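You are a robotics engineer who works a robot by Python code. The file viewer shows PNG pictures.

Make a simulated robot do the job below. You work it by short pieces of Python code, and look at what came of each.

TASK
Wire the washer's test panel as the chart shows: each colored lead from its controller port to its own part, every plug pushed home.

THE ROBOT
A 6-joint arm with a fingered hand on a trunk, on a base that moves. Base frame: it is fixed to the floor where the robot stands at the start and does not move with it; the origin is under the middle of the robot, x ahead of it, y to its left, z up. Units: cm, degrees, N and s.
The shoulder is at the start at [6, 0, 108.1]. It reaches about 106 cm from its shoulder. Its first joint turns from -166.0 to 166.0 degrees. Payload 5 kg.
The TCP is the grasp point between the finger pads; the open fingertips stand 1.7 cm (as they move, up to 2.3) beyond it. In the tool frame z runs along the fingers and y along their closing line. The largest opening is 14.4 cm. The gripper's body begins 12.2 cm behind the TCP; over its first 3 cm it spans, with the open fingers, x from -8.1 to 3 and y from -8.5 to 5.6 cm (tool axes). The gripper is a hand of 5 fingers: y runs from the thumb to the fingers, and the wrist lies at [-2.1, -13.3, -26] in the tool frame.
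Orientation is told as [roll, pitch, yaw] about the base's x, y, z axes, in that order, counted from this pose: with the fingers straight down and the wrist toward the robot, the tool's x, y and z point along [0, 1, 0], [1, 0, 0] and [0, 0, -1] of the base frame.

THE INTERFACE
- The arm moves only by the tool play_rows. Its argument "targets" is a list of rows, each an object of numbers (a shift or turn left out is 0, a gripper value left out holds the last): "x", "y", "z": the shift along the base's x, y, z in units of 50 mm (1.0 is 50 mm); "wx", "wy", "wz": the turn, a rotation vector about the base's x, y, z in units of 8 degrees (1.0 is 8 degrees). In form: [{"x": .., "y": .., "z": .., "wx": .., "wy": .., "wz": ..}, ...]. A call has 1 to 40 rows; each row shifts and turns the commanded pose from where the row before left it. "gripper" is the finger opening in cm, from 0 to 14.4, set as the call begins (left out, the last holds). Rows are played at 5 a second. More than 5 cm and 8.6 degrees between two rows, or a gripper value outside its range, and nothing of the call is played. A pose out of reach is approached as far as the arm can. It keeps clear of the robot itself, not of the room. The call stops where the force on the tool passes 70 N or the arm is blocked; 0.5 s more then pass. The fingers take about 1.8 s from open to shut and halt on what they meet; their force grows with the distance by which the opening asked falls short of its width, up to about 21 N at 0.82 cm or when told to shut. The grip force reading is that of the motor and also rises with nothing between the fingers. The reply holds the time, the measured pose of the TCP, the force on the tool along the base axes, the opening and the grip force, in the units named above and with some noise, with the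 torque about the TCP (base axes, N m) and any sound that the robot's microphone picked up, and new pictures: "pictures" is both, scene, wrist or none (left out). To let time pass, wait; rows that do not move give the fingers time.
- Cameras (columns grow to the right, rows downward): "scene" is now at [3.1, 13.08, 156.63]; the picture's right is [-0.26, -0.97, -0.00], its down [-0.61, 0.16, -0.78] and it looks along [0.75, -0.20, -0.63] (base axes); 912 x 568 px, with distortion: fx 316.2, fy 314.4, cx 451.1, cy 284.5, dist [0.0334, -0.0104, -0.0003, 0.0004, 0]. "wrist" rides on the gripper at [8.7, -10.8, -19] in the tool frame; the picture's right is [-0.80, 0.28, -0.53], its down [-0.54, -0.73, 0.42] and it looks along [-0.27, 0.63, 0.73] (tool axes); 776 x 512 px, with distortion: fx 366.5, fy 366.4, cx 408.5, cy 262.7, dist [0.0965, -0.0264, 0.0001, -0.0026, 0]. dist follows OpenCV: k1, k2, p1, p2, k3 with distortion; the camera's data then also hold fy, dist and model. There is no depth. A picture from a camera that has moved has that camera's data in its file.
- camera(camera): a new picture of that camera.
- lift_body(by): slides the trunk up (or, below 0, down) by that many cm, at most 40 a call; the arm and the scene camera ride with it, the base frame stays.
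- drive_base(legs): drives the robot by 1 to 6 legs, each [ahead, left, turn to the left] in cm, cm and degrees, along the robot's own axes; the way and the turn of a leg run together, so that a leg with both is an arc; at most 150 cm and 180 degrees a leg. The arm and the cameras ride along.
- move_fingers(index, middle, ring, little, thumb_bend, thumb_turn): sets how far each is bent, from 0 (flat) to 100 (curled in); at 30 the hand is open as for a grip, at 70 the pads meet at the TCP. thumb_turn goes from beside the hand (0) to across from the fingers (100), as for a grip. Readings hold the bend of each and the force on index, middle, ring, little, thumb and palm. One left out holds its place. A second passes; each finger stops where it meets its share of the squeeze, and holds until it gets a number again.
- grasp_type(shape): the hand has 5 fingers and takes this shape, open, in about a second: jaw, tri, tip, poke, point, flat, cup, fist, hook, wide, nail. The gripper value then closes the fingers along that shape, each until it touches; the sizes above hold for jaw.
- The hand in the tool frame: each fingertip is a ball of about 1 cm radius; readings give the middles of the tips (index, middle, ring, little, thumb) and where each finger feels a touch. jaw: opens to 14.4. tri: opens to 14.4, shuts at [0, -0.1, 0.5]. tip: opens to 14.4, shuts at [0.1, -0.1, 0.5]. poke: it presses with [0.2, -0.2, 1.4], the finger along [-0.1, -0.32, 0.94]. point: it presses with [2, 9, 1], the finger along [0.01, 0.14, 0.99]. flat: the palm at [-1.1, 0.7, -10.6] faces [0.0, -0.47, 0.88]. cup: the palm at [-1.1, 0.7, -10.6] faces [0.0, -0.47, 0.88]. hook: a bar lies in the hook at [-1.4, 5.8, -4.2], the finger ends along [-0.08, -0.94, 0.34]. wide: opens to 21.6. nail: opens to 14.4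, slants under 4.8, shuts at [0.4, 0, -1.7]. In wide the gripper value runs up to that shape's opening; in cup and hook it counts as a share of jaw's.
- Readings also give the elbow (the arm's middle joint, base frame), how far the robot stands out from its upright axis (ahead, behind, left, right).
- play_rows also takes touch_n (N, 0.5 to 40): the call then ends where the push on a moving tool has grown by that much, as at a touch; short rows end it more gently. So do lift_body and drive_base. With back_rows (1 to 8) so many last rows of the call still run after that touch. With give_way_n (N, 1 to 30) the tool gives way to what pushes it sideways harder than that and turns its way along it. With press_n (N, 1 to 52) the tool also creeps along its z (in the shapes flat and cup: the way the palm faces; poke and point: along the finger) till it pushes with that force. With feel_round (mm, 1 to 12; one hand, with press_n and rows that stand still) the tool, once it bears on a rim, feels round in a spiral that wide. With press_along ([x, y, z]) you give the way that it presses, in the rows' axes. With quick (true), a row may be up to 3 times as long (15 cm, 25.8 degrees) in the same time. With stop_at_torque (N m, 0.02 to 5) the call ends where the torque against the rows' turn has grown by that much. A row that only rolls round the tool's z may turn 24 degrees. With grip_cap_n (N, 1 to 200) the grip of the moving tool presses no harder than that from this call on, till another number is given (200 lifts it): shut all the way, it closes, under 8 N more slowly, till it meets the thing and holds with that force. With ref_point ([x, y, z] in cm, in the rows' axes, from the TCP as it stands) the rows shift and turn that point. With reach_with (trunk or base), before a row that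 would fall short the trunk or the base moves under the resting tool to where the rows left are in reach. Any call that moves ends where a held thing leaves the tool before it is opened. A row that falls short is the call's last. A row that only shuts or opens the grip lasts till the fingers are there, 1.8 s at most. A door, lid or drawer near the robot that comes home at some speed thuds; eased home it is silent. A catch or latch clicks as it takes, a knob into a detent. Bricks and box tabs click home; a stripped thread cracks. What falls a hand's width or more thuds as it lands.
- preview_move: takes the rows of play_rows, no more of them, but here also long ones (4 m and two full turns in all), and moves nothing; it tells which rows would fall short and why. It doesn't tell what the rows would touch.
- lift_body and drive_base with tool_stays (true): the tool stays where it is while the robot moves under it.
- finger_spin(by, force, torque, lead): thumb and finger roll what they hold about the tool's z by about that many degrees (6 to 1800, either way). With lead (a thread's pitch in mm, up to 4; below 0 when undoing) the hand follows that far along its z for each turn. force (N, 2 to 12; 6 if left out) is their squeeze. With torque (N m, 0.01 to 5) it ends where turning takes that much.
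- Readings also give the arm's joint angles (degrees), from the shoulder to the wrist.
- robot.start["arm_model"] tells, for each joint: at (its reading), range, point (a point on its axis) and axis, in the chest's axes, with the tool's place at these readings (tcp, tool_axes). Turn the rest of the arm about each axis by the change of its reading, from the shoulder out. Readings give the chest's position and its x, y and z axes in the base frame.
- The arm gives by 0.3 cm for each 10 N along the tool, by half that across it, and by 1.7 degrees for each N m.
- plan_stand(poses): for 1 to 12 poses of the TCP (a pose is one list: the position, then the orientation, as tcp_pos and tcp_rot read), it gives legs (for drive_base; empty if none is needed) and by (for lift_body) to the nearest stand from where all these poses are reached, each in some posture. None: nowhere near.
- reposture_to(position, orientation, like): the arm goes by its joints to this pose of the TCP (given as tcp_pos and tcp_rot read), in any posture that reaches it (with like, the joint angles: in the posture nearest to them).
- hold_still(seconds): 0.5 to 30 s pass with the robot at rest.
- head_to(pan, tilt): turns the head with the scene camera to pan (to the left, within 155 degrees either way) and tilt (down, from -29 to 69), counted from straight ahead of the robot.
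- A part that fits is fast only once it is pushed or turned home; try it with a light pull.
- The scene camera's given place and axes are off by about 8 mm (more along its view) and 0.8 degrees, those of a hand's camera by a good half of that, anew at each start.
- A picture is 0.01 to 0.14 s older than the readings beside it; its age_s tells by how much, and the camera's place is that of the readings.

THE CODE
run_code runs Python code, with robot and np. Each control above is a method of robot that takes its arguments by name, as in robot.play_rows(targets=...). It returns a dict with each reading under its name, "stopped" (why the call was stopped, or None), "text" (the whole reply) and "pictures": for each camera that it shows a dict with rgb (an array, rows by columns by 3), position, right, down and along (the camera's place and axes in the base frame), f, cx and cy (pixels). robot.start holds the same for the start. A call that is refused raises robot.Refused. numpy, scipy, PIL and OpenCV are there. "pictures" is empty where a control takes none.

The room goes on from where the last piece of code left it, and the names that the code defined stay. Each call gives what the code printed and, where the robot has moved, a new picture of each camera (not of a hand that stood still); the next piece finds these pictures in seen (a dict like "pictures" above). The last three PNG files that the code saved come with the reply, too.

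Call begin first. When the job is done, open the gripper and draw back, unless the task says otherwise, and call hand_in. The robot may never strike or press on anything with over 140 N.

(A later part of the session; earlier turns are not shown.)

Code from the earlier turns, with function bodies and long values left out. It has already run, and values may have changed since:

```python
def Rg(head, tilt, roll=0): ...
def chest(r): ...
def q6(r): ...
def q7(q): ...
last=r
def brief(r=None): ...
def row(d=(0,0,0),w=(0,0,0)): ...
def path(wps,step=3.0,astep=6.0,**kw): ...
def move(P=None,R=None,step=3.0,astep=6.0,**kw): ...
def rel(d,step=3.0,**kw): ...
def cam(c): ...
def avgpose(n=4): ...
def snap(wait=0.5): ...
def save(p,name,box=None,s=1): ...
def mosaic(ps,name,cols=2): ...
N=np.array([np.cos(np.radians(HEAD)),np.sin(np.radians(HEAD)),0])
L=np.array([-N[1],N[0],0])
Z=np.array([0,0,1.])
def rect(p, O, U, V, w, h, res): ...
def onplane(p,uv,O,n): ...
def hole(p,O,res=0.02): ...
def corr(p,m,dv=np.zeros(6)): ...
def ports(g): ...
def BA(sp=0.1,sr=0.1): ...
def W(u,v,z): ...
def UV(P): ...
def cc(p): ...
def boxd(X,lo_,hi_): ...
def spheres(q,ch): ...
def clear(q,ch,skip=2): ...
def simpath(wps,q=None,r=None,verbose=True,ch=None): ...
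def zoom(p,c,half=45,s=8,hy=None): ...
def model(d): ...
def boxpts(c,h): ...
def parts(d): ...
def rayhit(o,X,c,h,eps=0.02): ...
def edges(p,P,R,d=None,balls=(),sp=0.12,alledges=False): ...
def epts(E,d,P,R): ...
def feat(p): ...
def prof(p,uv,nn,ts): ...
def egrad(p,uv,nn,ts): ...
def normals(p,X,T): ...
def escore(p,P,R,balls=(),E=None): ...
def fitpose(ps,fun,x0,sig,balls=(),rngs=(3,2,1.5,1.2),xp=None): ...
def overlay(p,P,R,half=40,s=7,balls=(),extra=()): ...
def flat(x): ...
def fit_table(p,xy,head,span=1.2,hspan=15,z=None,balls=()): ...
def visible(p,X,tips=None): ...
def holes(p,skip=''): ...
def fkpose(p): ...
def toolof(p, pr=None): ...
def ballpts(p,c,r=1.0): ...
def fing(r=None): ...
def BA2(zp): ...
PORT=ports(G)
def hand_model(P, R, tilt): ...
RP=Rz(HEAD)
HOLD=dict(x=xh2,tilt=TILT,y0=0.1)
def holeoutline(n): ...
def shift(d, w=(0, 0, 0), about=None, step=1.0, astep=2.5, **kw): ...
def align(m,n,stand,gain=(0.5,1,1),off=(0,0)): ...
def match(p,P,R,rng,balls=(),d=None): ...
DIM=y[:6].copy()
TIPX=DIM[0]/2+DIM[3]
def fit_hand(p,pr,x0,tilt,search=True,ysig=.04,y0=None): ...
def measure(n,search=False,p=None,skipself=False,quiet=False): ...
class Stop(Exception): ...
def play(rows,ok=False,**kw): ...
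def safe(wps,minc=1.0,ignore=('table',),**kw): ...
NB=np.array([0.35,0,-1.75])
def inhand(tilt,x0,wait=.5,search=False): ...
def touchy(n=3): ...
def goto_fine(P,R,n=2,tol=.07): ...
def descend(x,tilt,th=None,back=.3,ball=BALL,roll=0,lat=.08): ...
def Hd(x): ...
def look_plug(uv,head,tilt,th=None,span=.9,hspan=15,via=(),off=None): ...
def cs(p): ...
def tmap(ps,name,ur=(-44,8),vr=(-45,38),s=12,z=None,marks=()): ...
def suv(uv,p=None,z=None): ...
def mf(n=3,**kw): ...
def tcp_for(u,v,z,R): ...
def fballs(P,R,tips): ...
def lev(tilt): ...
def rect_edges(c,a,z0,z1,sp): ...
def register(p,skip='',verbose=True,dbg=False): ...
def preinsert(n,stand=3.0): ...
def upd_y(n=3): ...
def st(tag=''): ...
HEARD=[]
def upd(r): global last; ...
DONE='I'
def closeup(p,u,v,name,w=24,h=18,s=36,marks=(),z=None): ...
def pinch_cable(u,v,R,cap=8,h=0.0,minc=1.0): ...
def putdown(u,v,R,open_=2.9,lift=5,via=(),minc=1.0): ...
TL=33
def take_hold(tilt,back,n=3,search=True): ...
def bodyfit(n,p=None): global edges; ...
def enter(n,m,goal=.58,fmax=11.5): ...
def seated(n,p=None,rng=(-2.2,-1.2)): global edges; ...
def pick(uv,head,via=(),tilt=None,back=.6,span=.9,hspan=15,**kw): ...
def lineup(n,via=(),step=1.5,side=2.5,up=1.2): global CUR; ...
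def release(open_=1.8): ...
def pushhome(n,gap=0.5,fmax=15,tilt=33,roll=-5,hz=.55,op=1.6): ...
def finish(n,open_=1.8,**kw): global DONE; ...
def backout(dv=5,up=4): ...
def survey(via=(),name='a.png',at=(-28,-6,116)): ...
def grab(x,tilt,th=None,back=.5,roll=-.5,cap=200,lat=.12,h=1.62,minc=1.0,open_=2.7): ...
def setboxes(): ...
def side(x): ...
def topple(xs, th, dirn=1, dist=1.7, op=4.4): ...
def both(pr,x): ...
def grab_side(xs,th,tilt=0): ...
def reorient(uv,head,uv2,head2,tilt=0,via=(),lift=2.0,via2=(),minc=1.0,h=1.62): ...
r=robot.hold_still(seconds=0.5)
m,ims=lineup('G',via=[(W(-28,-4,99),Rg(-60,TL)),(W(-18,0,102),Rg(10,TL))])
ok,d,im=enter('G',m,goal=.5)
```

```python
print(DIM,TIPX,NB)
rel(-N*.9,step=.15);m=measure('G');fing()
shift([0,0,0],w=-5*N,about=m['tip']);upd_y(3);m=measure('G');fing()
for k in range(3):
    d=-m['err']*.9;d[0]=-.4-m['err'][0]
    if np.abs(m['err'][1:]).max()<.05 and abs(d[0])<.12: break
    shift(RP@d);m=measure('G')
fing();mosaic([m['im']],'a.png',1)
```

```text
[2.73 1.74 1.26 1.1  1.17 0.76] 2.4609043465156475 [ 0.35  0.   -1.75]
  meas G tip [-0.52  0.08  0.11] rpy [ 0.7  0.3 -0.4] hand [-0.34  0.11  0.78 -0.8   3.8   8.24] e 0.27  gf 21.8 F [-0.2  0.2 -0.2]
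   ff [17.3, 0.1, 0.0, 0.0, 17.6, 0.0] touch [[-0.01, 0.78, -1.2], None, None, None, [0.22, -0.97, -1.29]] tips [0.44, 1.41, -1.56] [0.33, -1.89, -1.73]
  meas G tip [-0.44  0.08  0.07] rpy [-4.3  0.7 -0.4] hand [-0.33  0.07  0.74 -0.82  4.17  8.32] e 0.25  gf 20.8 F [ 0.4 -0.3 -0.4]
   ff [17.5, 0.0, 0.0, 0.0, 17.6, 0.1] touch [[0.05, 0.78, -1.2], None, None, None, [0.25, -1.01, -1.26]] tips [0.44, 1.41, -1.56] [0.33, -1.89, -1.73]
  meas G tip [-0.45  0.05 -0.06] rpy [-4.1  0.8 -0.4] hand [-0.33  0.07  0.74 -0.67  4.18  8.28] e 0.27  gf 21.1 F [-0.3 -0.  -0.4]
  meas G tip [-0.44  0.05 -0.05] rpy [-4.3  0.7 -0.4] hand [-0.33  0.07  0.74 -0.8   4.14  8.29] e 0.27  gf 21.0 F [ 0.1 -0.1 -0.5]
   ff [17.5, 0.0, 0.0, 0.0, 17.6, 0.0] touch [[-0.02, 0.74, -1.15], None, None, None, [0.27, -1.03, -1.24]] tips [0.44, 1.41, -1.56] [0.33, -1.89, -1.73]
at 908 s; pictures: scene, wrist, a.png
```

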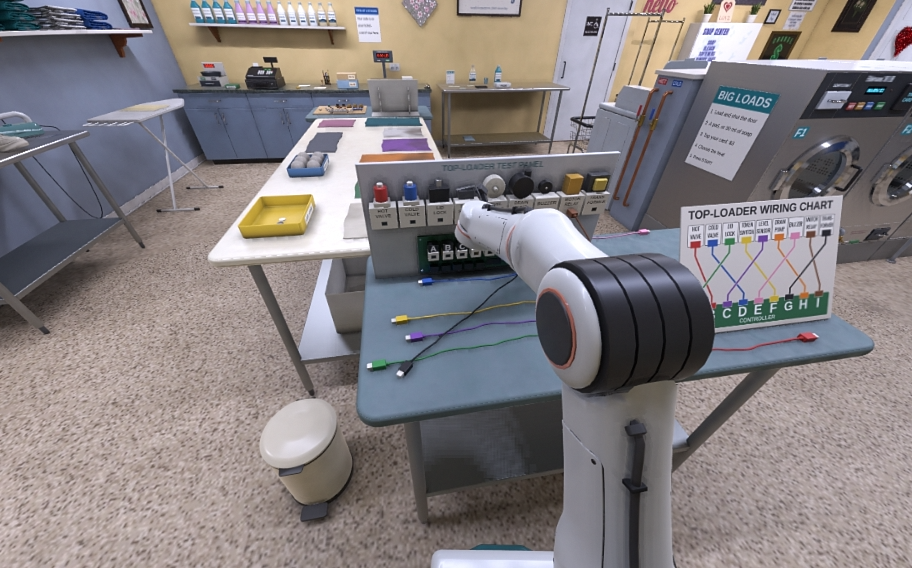

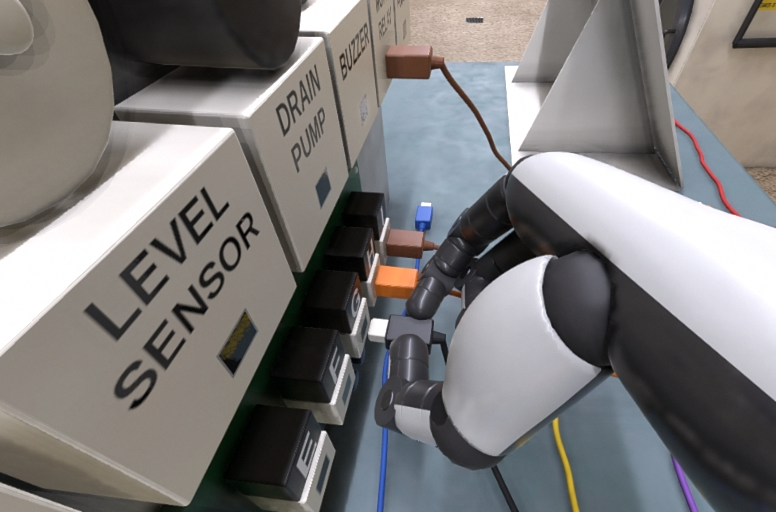

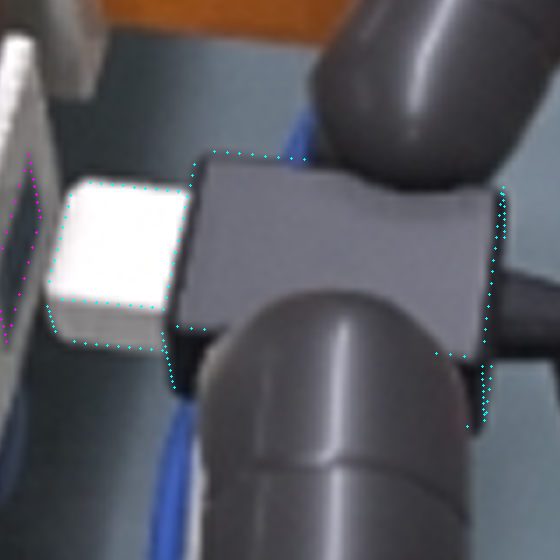

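```python
shift(RP@np.array([0,-.04,.04]));m=measure('G')
ok,d,im=enter('G',m,goal=.5);print(ok,d);fing();mosaic([im],'a.png',1)
```

```text
meas G tip [-0.45 -0.01  0.05] rpy [-4.2  0.7 -0.4] hand [-0.33  0.07  0.74 -0.79  4.15  8.33] e 0.27  gf 21.2 F [0.1 0.2 0.1]
  in [-0.04 -0.19 -0.04] [-3.  1. -1.] F [-1.3  0.9  0.6] hand [-0.34  0.07  0.69]
  in [-0.02 -0.15 -0.04] [-3.  1. -1.] F [-2.8  0.5  1.4] hand [-0.34  0.08  0.7 ]
  in [ 0.12 -0.1  -0.12] [-4.  3. -1.] F [-3.6  0.7  1.8] hand [-0.4   0.07  0.66]
  in [ 0.17 -0.08 -0.12] [-5.  4. -1.] F [-7.3  1.7  2.2] hand [-0.41  0.07  0.7 ]
  in [ 0.18 -0.05 -0.06] [-4.  5. -1.] F [-9.8  2.1  1.8] hand [-0.46  0.07  0.74]
  in [ 0.19 -0.07 -0.04] [-3.  4. -1.] F [-12.9   2.    2.8] hand [-0.52  0.07  0.73]
  in [ 0.19 -0.06 -0.03] [-3.  4. -1.] F [-12.6   1.9   2.1] hand [-0.52  0.07  0.73]
  in [ 0.19 -0.07 -0.08] [-2.  5. -2.] F [-12.9   2.7   2. ] hand [-0.51  0.07  0.73]
False [ 0.19 -0.07 -0.08]
   ff [20.2, 0.1, 0.1, 0.0, 20.8, 0.0] touch [[0.24, 0.95, -1.32], None, None, None, [0.08, -0.98, -1.05]] tips [0.48, 1.48, -1.65] [0.37, -1.81, -1.81]
at 922 s; pictures: scene, wrist, a.png
```

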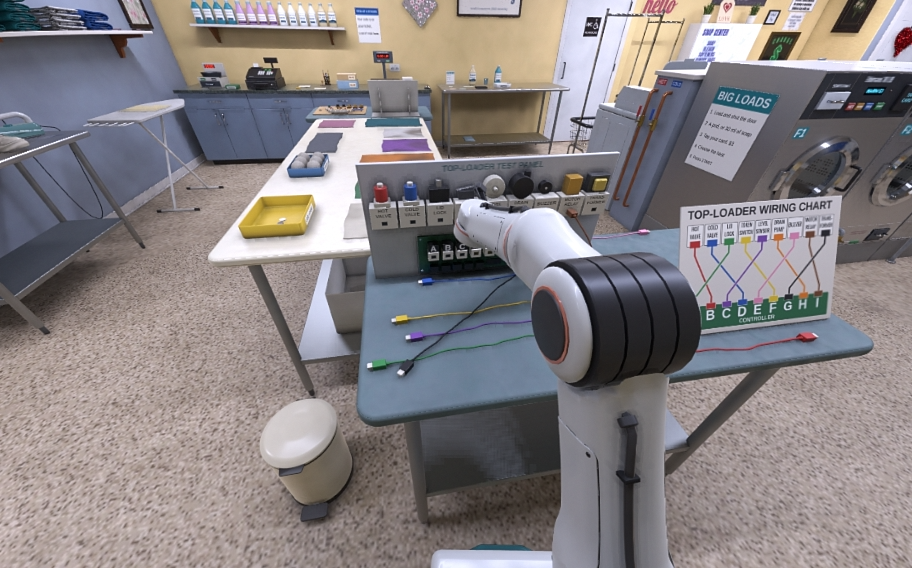

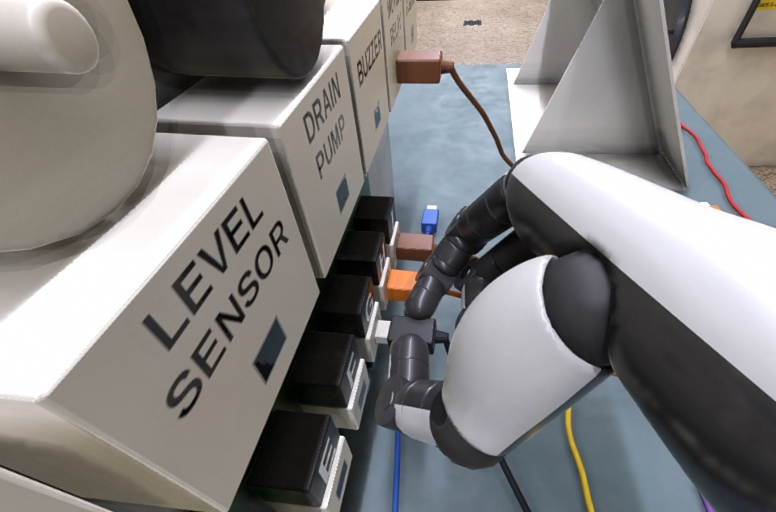

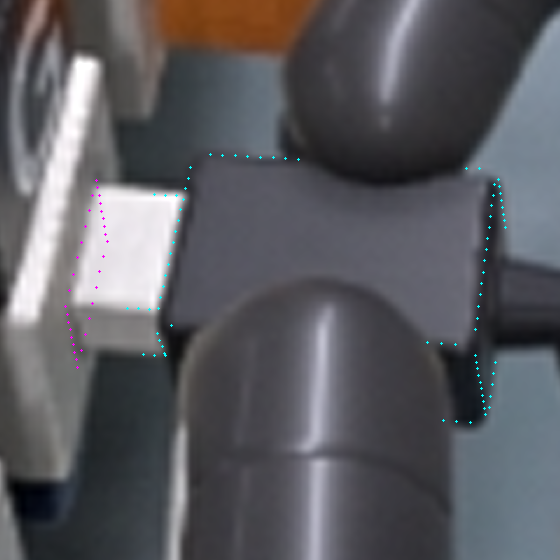

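```python
rel(-N*1.0,step=.15);upd_y(3);m=measure('G');fing()
def alignto(m,n,stand,ang=(0,0,0),off=(0,0)):
    w=RP@(np.array(ang)-m['ang']);d=PORT[n]-stand*N+off[0]*L+off[1]*Z-m['tip'];return shift(d,w,about=m['tip'])
alignto(m,'G',.4,(-2,-1.5,0));upd_y(3);m=measure('G');fing()
for k in range(3):
    d=(np.array([0,0,.02])-m['err'])*.8;d[0]=0
    if np.abs(d).max()<.035: break
    shift(RP@d);m=measure('G')
fing();mosaic([m['im']],'a.png',1)
```

```text
  meas G tip [-0.13  0.14  0.31] rpy [-14.9  -0.1   1.4] hand [ -0.34   0.11   0.8  -11.09   3.5   10.14] e 0.14  gf 20.9 F [-0.3  0.1 -0.1]
   ff [17.0, 0.1, 0.0, 0.0, 16.0, 0.0] touch [[0.38, 0.87, -1.37], None, None, None, [0.28, -1.02, -1.16]] tips [0.56, 1.57, -1.64] [0.63, -1.78, -1.81]
  meas G tip [-0.43 -0.28 -0.13] rpy [ 9.1  3.7 -5.4] hand [-0.32  0.13  0.78 -0.29  7.86  4.11] e 0.27  gf 20.7 F [-0.9  1.3  4.7]
   ff [24.3, 0.0, 0.0, 0.0, 18.4, 0.1] touch [[0.28, 0.8, -1.29], None, None, None, [0.2, -0.98, -1.18]] tips [0.54, 1.44, -1.59] [0.49, -1.78, -1.77]
  meas G tip [-0.46 -0.18 -0.1 ] rpy [ 9.2  3.4 -5.2] hand [-0.33  0.13  0.78 -0.26  7.61  4.42] e 0.34  gf 21.4 F [-1.7 -0.3  4. ]
  meas G tip [-0.44  0.17 -0.23] rpy [ 7.7  3.9 -3.4] hand [-0.32  0.13  0.71 -1.7   8.31  6.07] e 0.33  gf 21.0 F [-1.3  0.3  2.2]
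  meas G tip [-0.33  0.04  0.01] rpy [ 8.   3.1 -2.8] hand [-0.31  0.13  0.7  -1.43  7.58  6.72] e 0.38  gf 20.8 F [-0.4  0.2  0.7]
   ff [20.5, 0.1, 0.1, 0.0, 18.6, 0.0] touch [[0.22, 0.75, -1.24], None, None, None, [0.25, -1.0, -1.15]] tips [0.58, 1.38, -1.57] [0.44, -1.74, -1.64]
at 933 s; pictures: scene, wrist, a.png
```

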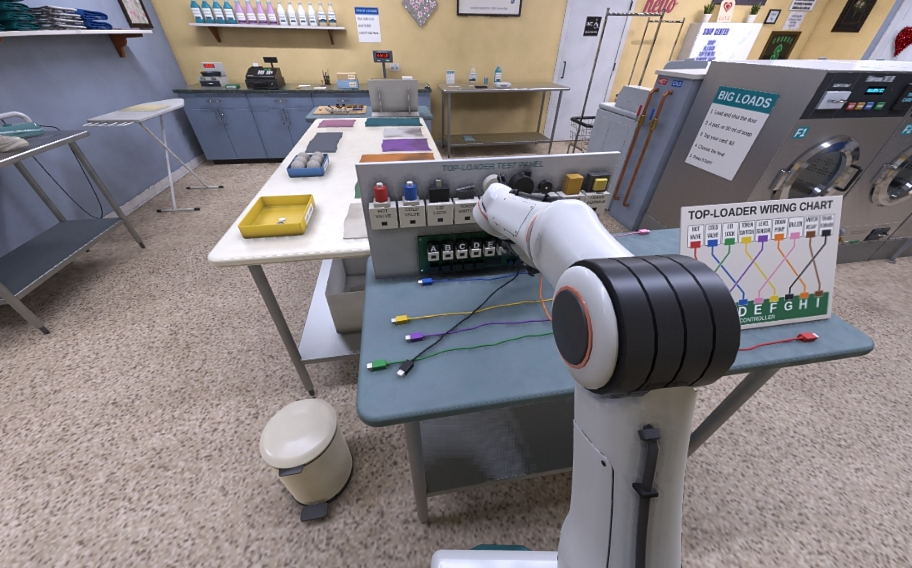

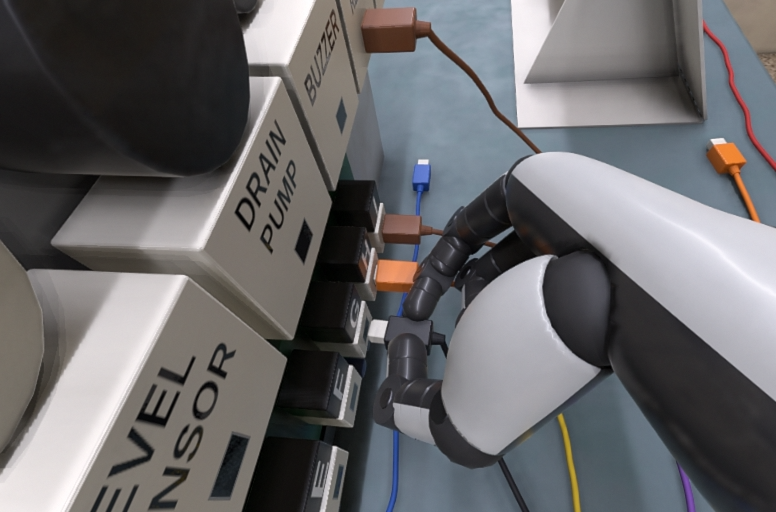

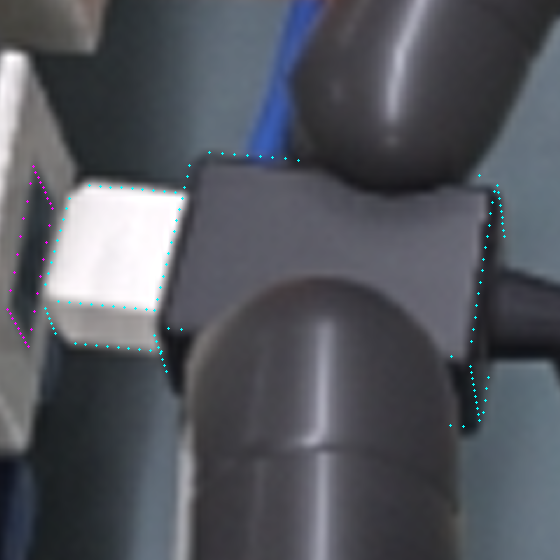

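```python
shift(-.5*N+.3*Z,w=-10*N,about=m['tip']);upd_y(3);m=measure('G');fing();ims=[m['im']]
m=measure('G');ims.append(m['im']);mosaic(ims,'a.png',2)
```

```text
meas G tip [-0.82  0.12  0.33] rpy [-1.9  2.7 -3.7] hand [-0.32  0.14  0.72 -1.28  7.59  6.69] e 0.33  gf 20.9 F [ 0.  -0.2  0.4]
   ff [18.6, 0.0, 0.0, 0.2, 18.1, 0.0] touch [[0.15, 0.83, -1.17], None, None, None, [0.23, -0.98, -1.2]] tips [0.58, 1.38, -1.57] [0.44, -1.74, -1.64]
  meas G tip [-0.82  0.13  0.34] rpy [-2.2  2.6 -3.6] hand [-0.32  0.14  0.72 -1.55  7.47  6.78] e 0.32  gf 20.8 F [-0.  -0.3 -0.3]
at 937 s; pictures: scene, wrist, a.png
```

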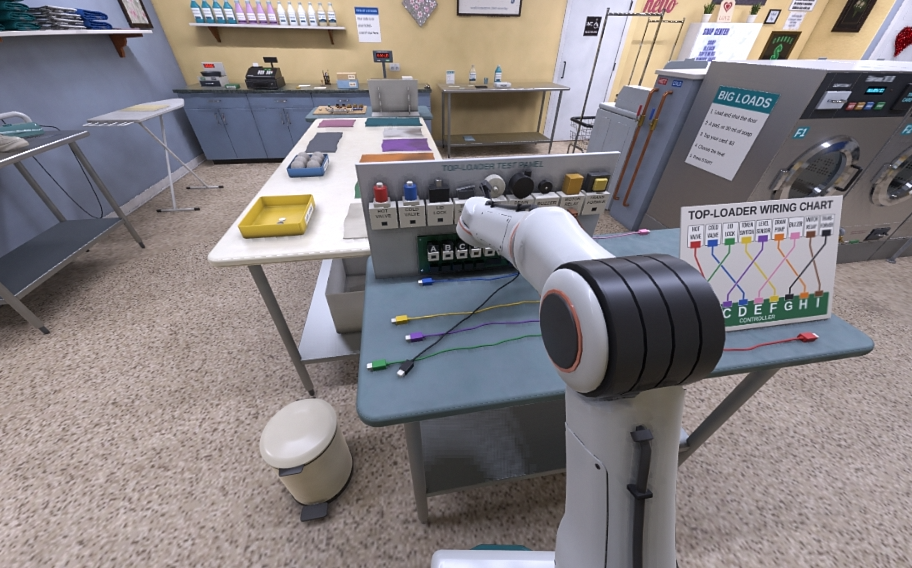

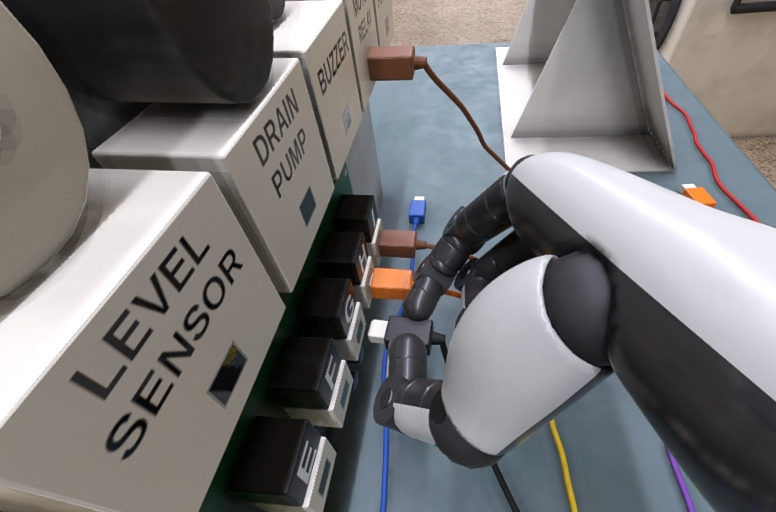

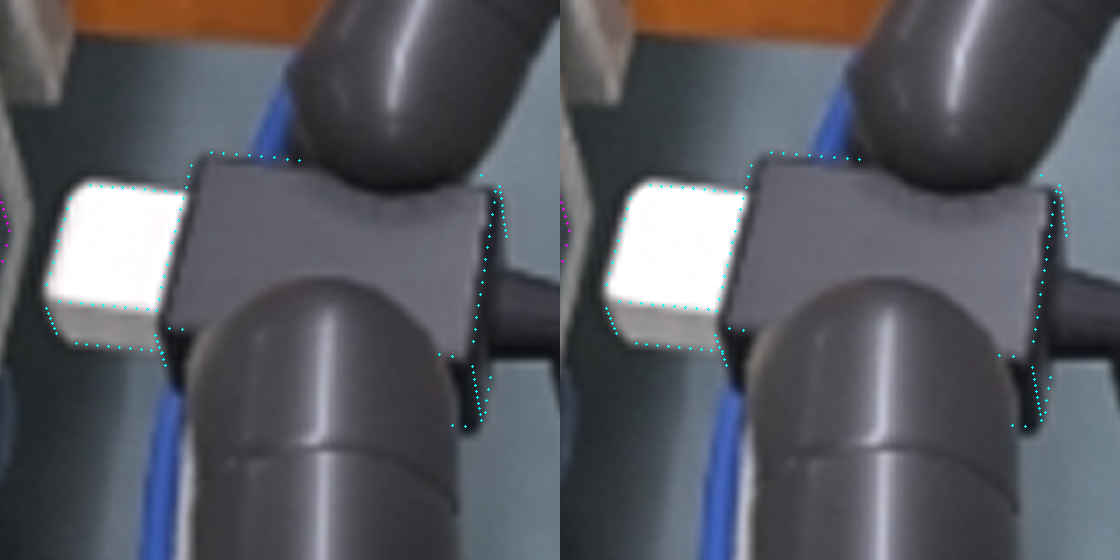

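```python
alignto(m,'G',.45,(-2.5,-.5,0));upd_y(3);m=measure('G');fing()
for k in range(3):
    d=(np.array([0,0,.02])-m['err'])*.8;d[0]=0
    if np.abs(d).max()<.035: break
    shift(RP@d);m=measure('G')
fing();ims=[m['im']]
def step_in(n,dx,lat=(0,0)):
    play([row(RP@np.array([dx,lat[0],lat[1]])/2)]*2+[row()]*3);d,a,im=bodyfit(n);F=RP.T@np.array(last['mean force']);print('  in',d,a.round(0),'F',F.round(1),'hand',HOLD['x'],last['finger forces'][0],last['finger forces'][4]);return d,F,im
for i in range(5):
    d,F,im=step_in('G',.15)
    if F[0]<-5: break
ims.append(im);mosaic(ims,'a.png',2)
```

```text
meas G tip [-0.44 -0.16 -0.06] rpy [-3.3  0.6  0.5] hand [-0.31  0.08  0.68 -1.99  8.6   7.23] e 0.34  gf 21.5 F [-0.6 -0.   0. ]
   ff [18.9, 0.0, 0.0, 0.0, 18.2, 0.0] touch [[0.18, 0.81, -1.21], None, None, None, [0.21, -1.06, -1.18]] tips [0.58, 1.38, -1.57] [0.44, -1.74, -1.64]
  meas G tip [-0.48 -0.05  0.02] rpy [-3.5  0.6  0.8] hand [-0.31  0.08  0.69 -2.34  8.64  7.38] e 0.34  gf 21.1 F [-0.4 -0.2  0.2]
  meas G tip [-0.44 -0.   -0.02] rpy [-3.1  0.6  0.6] hand [-0.31  0.08  0.68 -1.96  8.59  7.17] e 0.36  gf 20.9 F [0.1 0.2 0.1]
   ff [18.5, 0.0, 0.0, 0.0, 18.0, 0.0] touch [[0.23, 0.72, -1.18], None, None, None, [0.26, -0.97, -1.13]] tips [0.58, 1.38, -1.57] [0.44, -1.74, -1.64]
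  in [-0.31  0.03 -0.17] [-1.  2.  0.] F [-0.5 -0.2 -0.2] hand [-0.32  0.08  0.59  0.37  9.75  6.81] 18.7 18.2
  in [-0.24  0.05 -0.15] [-0.  2.  0.] F [-0.9  0.7  0.3] hand [-0.32  0.08  0.56  1.16  9.71  6.82] 19.6 18.4
  in [-0.15  0.07 -0.12] [0. 2. 0.] F [-1.5  0.3  0.8] hand [-0.32  0.08  0.56  1.33  9.7   6.77] 20.5 18.4
  in [-0.01  0.08 -0.15] [ 0.  1. -0.] F [-2.4  1.1  2.4] hand [-0.31  0.08  0.54  1.47  9.55  6.69] 22.2 18.9
  in [ 0.07  0.05 -0.22] [ 0.  2. -0.] F [-2.2  0.9  2.6] hand [-0.34  0.08  0.51  1.39 10.37  6.74] 22.1 18.6
at 950 s; pictures: scene, wrist, a.png
```

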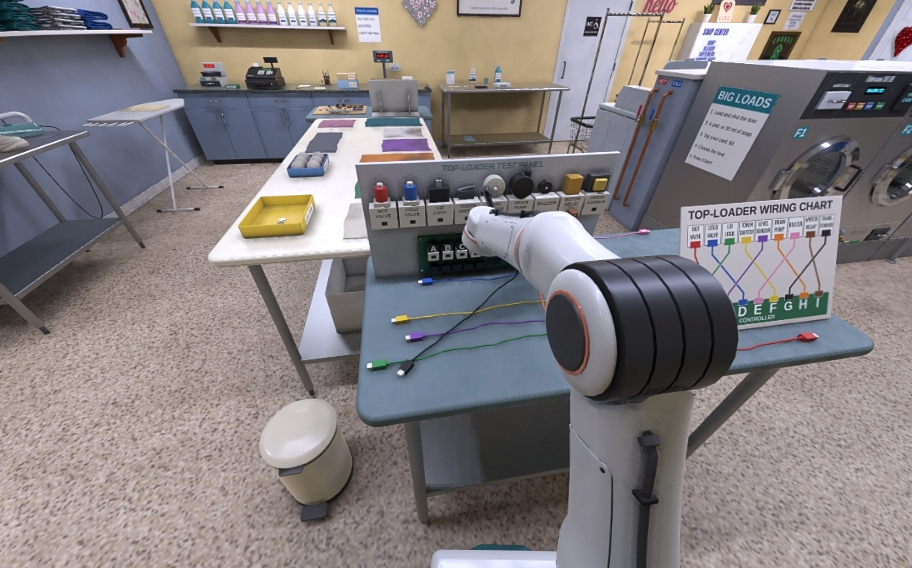

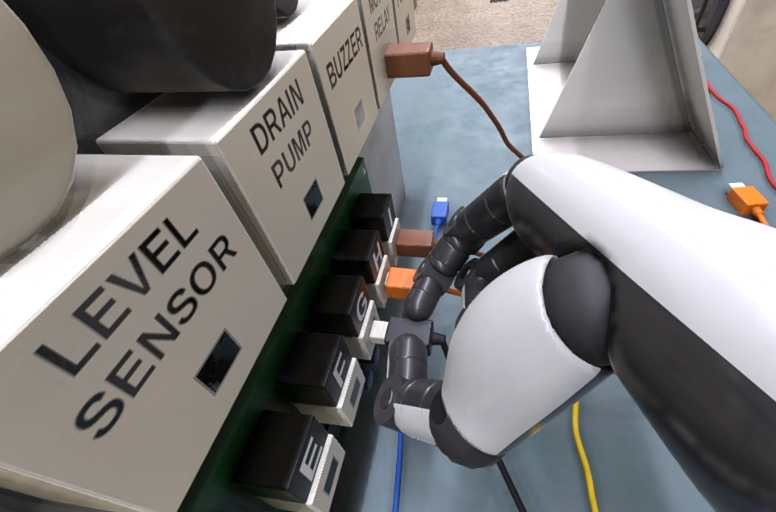

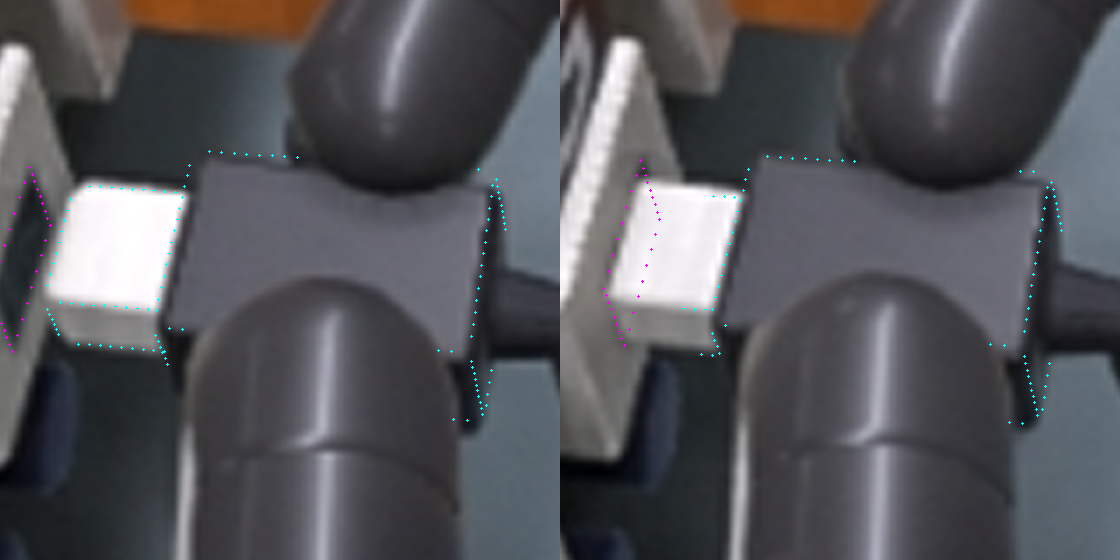

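```python
for i in range(8):
    d,F,im=step_in('G',.14,(np.clip(F[1]*.012,-.03,.03),np.clip(F[2]*.012,-.03,.03)))
    if F[0]<-11.5 or d[0]>.55: break
fing();mosaic([im],'a.png',1)
```

```text
in [ 0.13  0.02 -0.2 ] [1. 2. 0.] F [-5.5  0.3  2.1] hand [-0.36  0.08  0.51  1.77 10.23  6.84] 23.4 18.3
  in [ 0.16  0.02 -0.19] [ 0.  3. -0.] F [-6.1 -1.   2.4] hand [-0.39  0.08  0.53  1.42 11.02  6.42] 23.1 17.8
  in [ 0.3  -0.04 -0.15] [-0.  3. -0.] F [-6.5 -0.9  2.2] hand [-0.39  0.07  0.56  0.37 11.38  6.53] 23.1 18.6
  in [ 0.43 -0.05 -0.18] [-0.  4. -0.] F [-6.  -1.2  1.8] hand [-0.39  0.07  0.55  0.77 11.77  6.41] 22.2 18.4
  in [ 0.5   0.02 -0.09] [ 0.  3. -0.] F [-9.  -0.3  2.2] hand [-0.43  0.07  0.55  1.07 11.6   6.41] 21.2 18.9
  in [ 0.55 -0.04 -0.15] [-0.  4. -0.] F [-9.   0.1  2.2] hand [-0.45  0.07  0.55  0.6  12.06  6.08] 21.2 18.8
  in [ 0.61 -0.04 -0.13] [-0.  4. -0.] F [-11.5   0.2   2.5] hand [-0.49  0.07  0.54  0.43 11.91  6.18] 21.2 19.3
   ff [21.2, 0.1, 0.1, 0.1, 19.3, 0.1] touch [[0.21, 0.93, -1.16], None, None, None, [0.12, -0.96, -1.09]] tips [0.58, 1.38, -1.57] [0.4, -1.82, -1.76]
at 961 s; pictures: scene, wrist, a.png
```

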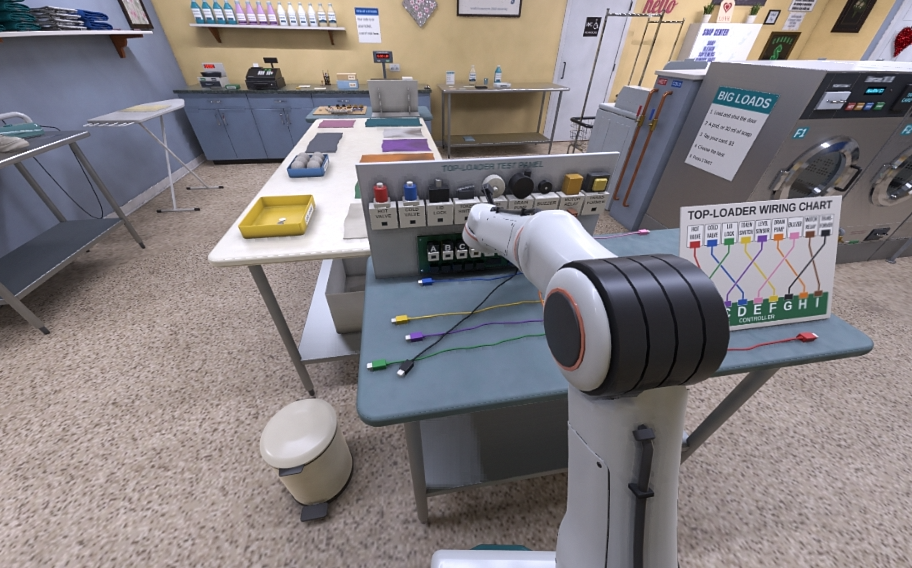

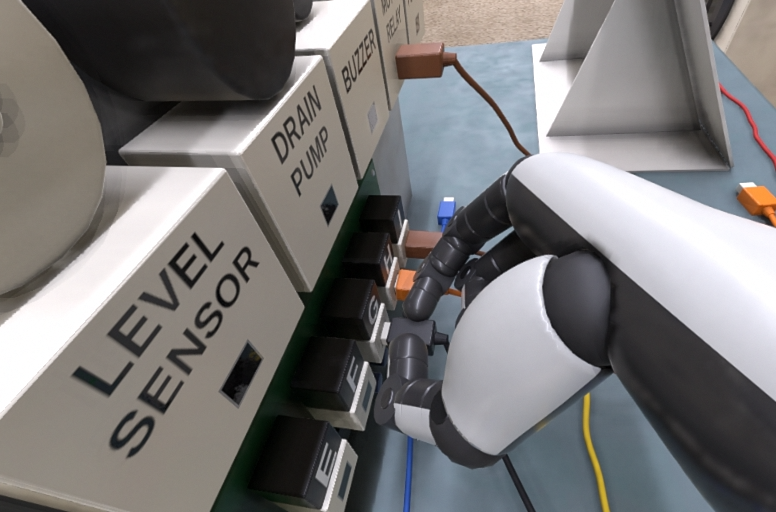

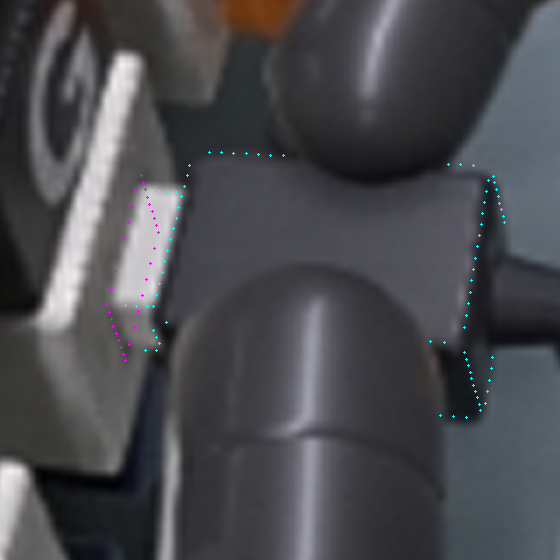

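```python
ims=finish('G');mosaic(ims,'a.png',3);print(DONE,HEARD[-3:]);setboxes()
```

```text
released F [-0.1  1.   1.7] [2.6, 0.1, 0.0, 0.0, 0.1, 0.0] 1.75
 port G gap 0.44 [ 0.07 -0.03  0.45 -0.09 -2.19] e 0.15
  >> 985.0 ['heard: snap']
  start F [-0.1  0.2 -0.3] touch 0.36; 0.37:-6 0.36:-8 0.39:-11 0.38:-13 0.77:-9 0.80:-9 0.79:-10 0.84:-12 0.90:-17 end F [-16.6   0.8  -0.8] M [-0.06 -0.16  0.12] 0.0 16.6
 port G gap 0.01 [-0.04  0.    1.48  2.64  0.38] e 0.23
I8HG [(511.1, ['heard: snap']), (617.8, ['heard: snap']), (985.0, ['heard: snap'])]
at 998 s; pictures: scene, wrist, a.png
```

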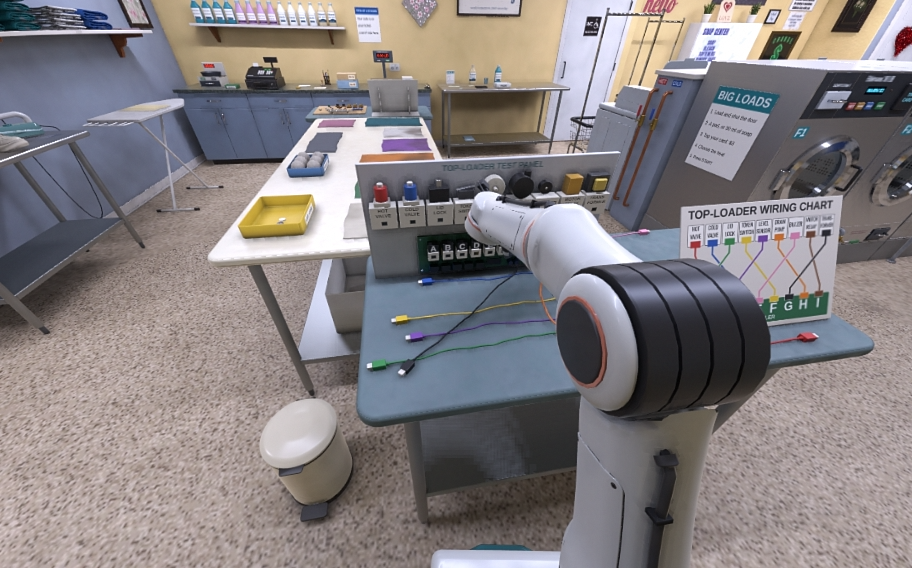

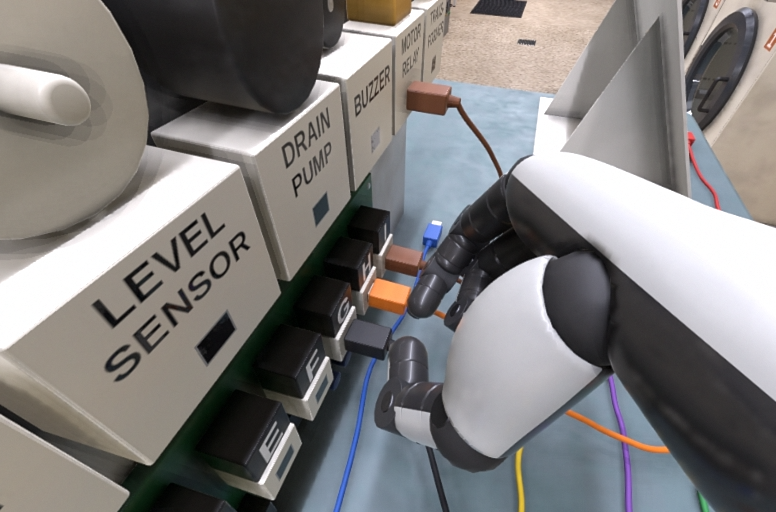

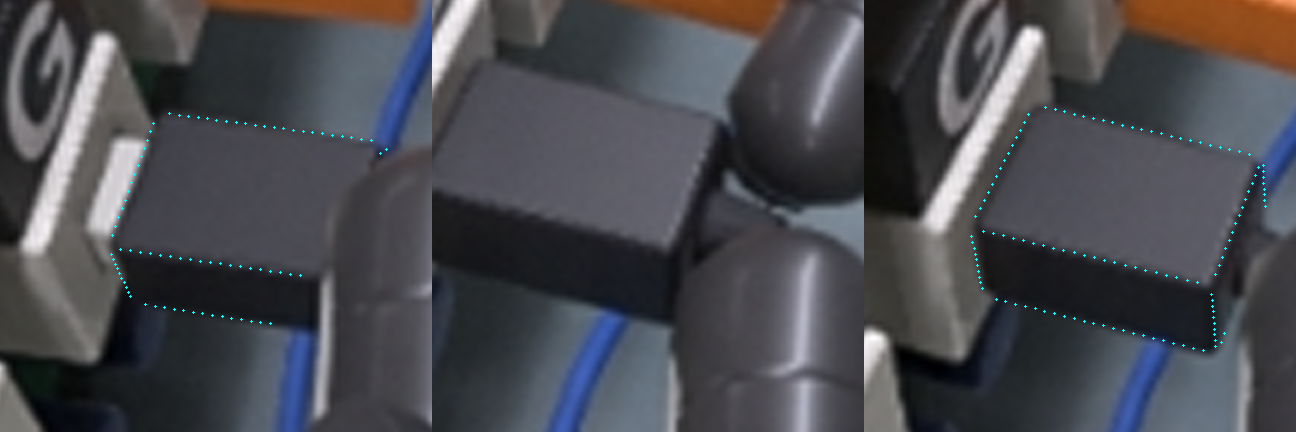

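```python
backout();p,s=survey()
```

```text
at 1005 s; pictures: scene, wrist, a.png
```

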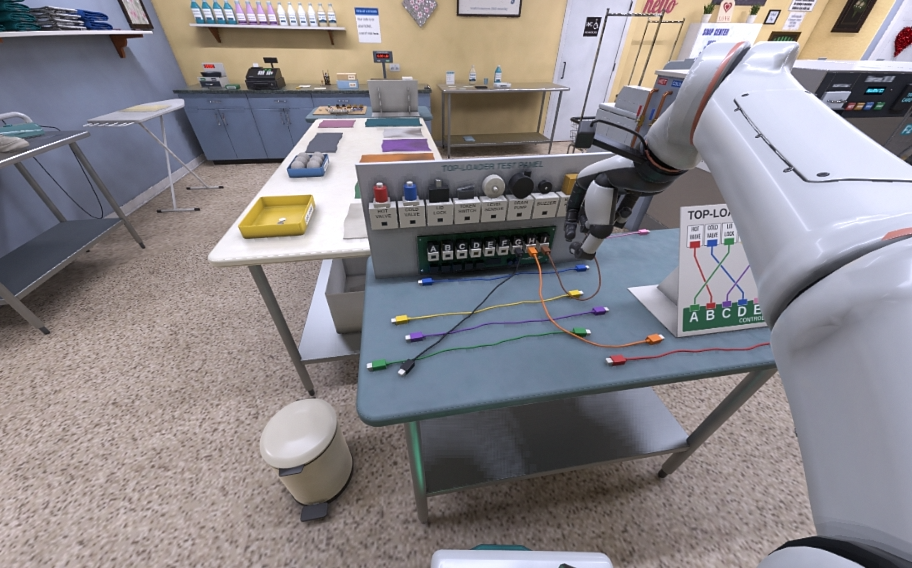

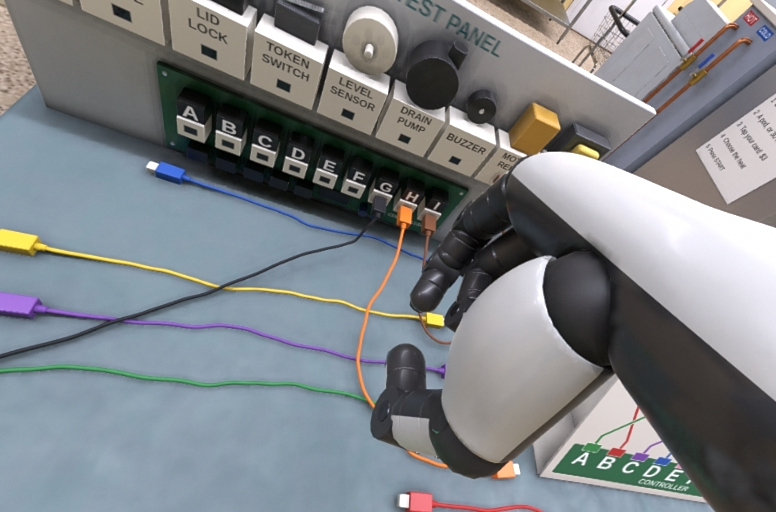

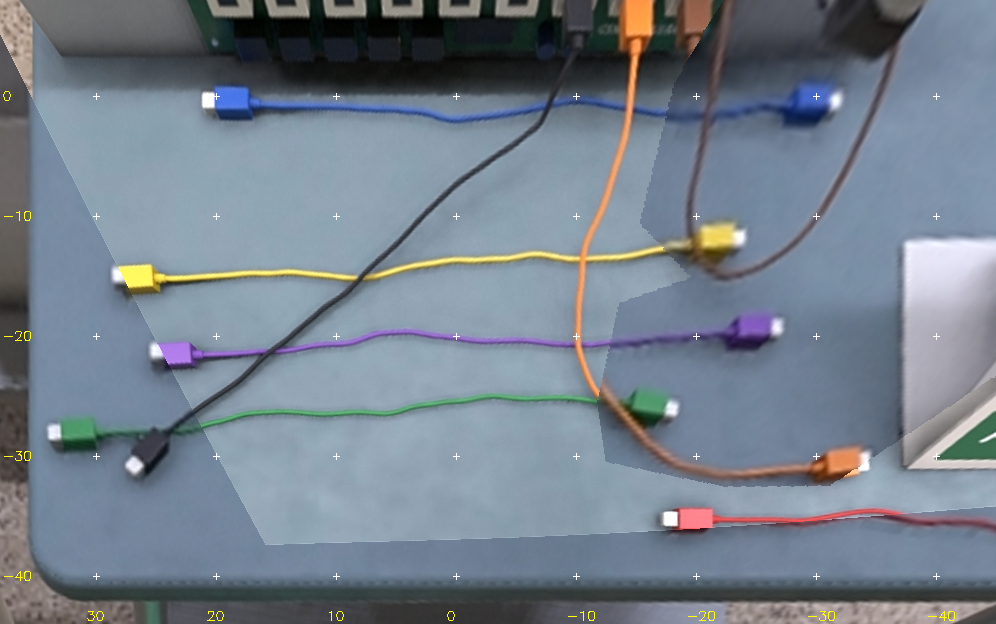

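```python
x,p,pr=look_plug((-29.6,25.7),147,TL,via=[(W(-30,10,108),Rg(120,20))]);mosaic([overlay(pr,*flat(x),half=50,s=6)],'a.png',1);closeup(p,-29,25,'b.png',w=20,h=14,s=36)
```

```text
plug [-29.75  25.45  90.65] head 148.5 e 0.25
at 1010 s; pictures: scene, wrist, a.png, b.png
```

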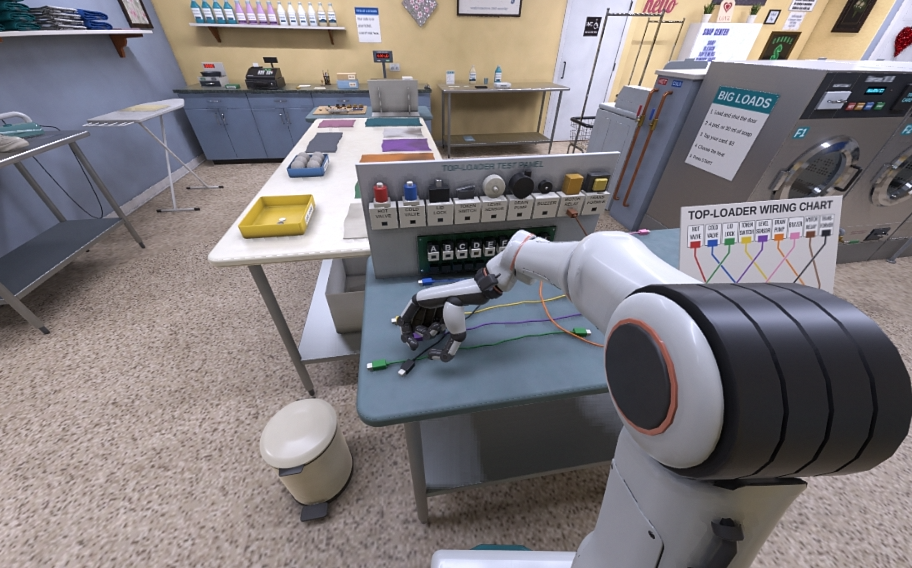

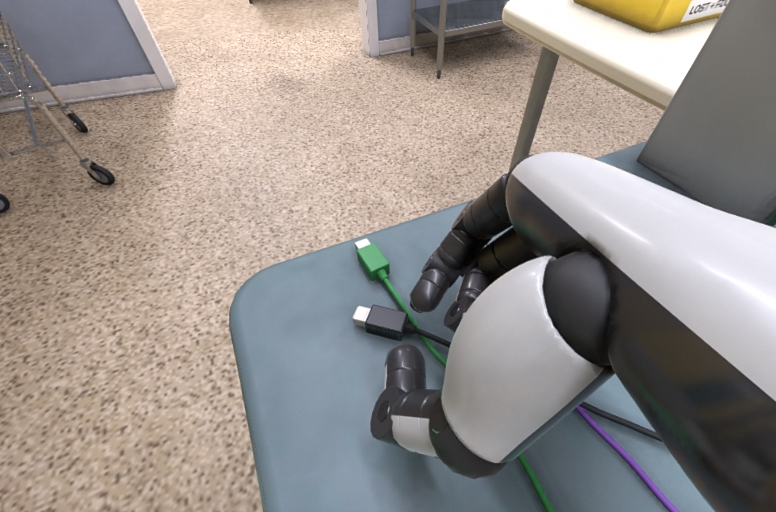

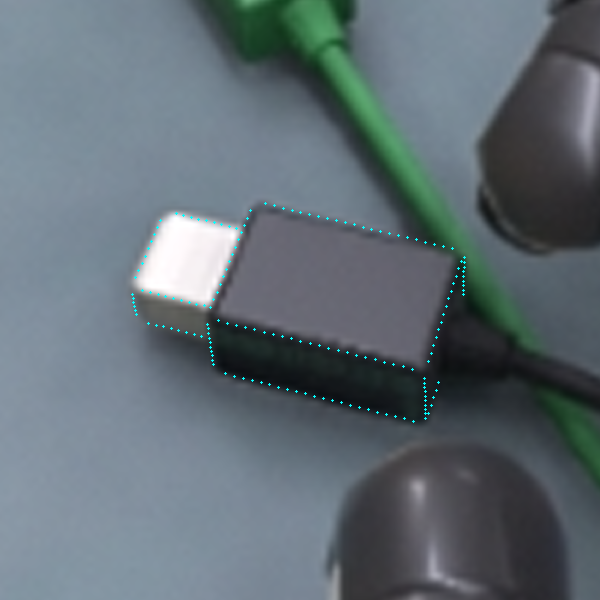

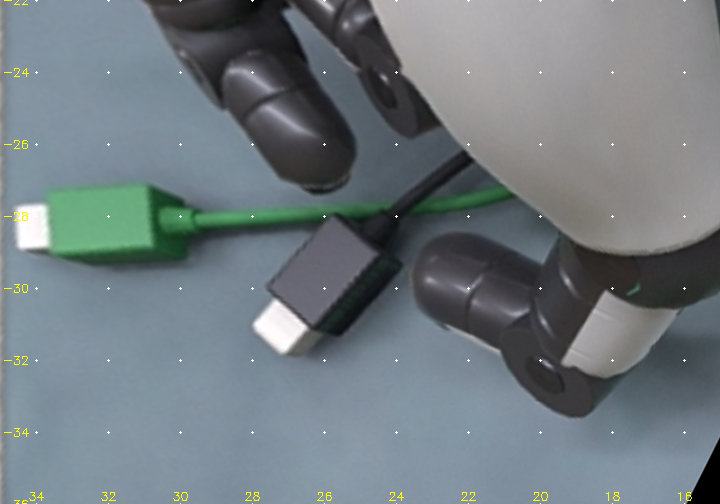

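```python
grab(x,TL,back=.6,h=1.66);rel([0,0,2],step=.4);im=take_hold(TL,.6);mosaic([im],'a.png',1)
```

```text
down err [0.11 0.12 0.61] F [ 0.  -0.1  1. ] [None, None, [-5.06, 3.53, -4.1], None, None]
Traceback (most recent call last):
  File "code118", line 1, in <module>
    grab(x,TL,back=.6,h=1.66);rel([0,0,2],step=.4);im=take_hold(TL,.6);mosaic([im],'a.png',1)
    ~~~~^^^^^^^^^^^^^^^^^^^^^
  File "code82", line 13, in grab
    if d[2]>.35: raise Stop('fingers too high')
                 ^^^^^^^^^^^^^^^^^^^^^^^^^^^^^^
Stop: fingers too high
at 1018 s; pictures: scene, wrist
```

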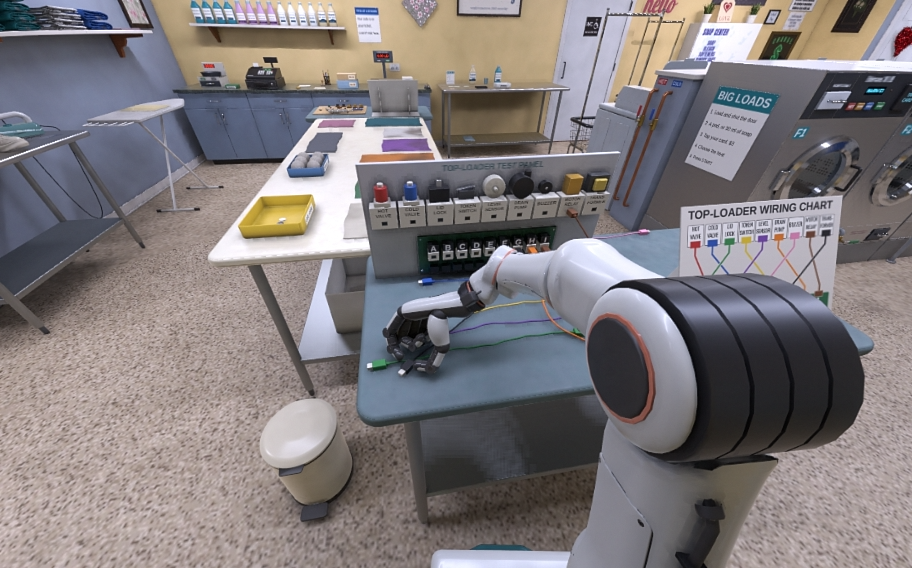

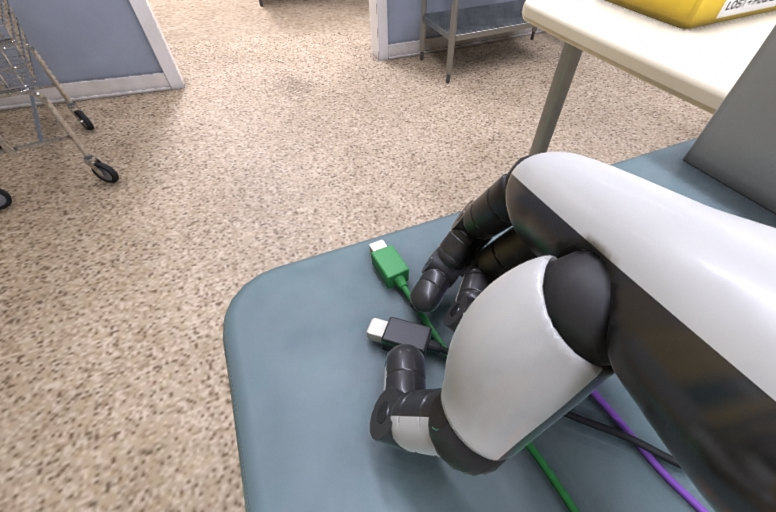

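```python
rel([0,0,1.5],step=.5)
q0=q6(last);ch=chest(last)
for t in (22,25,27,33):
    R=Rg(10,t);P=PORT['9']-(TIPX-.6+.6)*N+.95*Z-R@NB
    q,e,j,cl=simpath([(W(-30,10,105),Rg(100,t)),(W(-20,-10,112),Rg(10,t)),(P-5*N,R),(P,R)],verbose=False);print(t,e,j,clear(q,ch)[:4])
```

```text
22 3.96423575736252e-11 15.586425952695201 [(-0.4, 'plug8', 'h2'), (1.2, 'parts', 'h2'), (4.4, 'plate', 'h2'), (4.7, 'chart2', 'h11')]
25 1.8224900846128677e-10 14.20139010188015 [(-0.4, 'plug8', 'h2'), (1.2, 'parts', 'h2'), (4.4, 'plate', 'h2'), (4.5, 'chart2', 'h11')]
27 1.2250942603419016e-10 13.472433028711471 [(-0.4, 'plug8', 'h2'), (1.2, 'parts', 'h2'), (4.4, 'chart2', 'h11'), (4.4, 'plate', 'h2')]
33 1.9045711509816034e-10 11.884721916913676 [(-0.4, 'plug8', 'h2'), (1.2, 'parts', 'h2'), (4.3, 'chart2', 'h11'), (4.4, 'plate', 'h2')]
at 1019 s; pictures: scene, wrist
```

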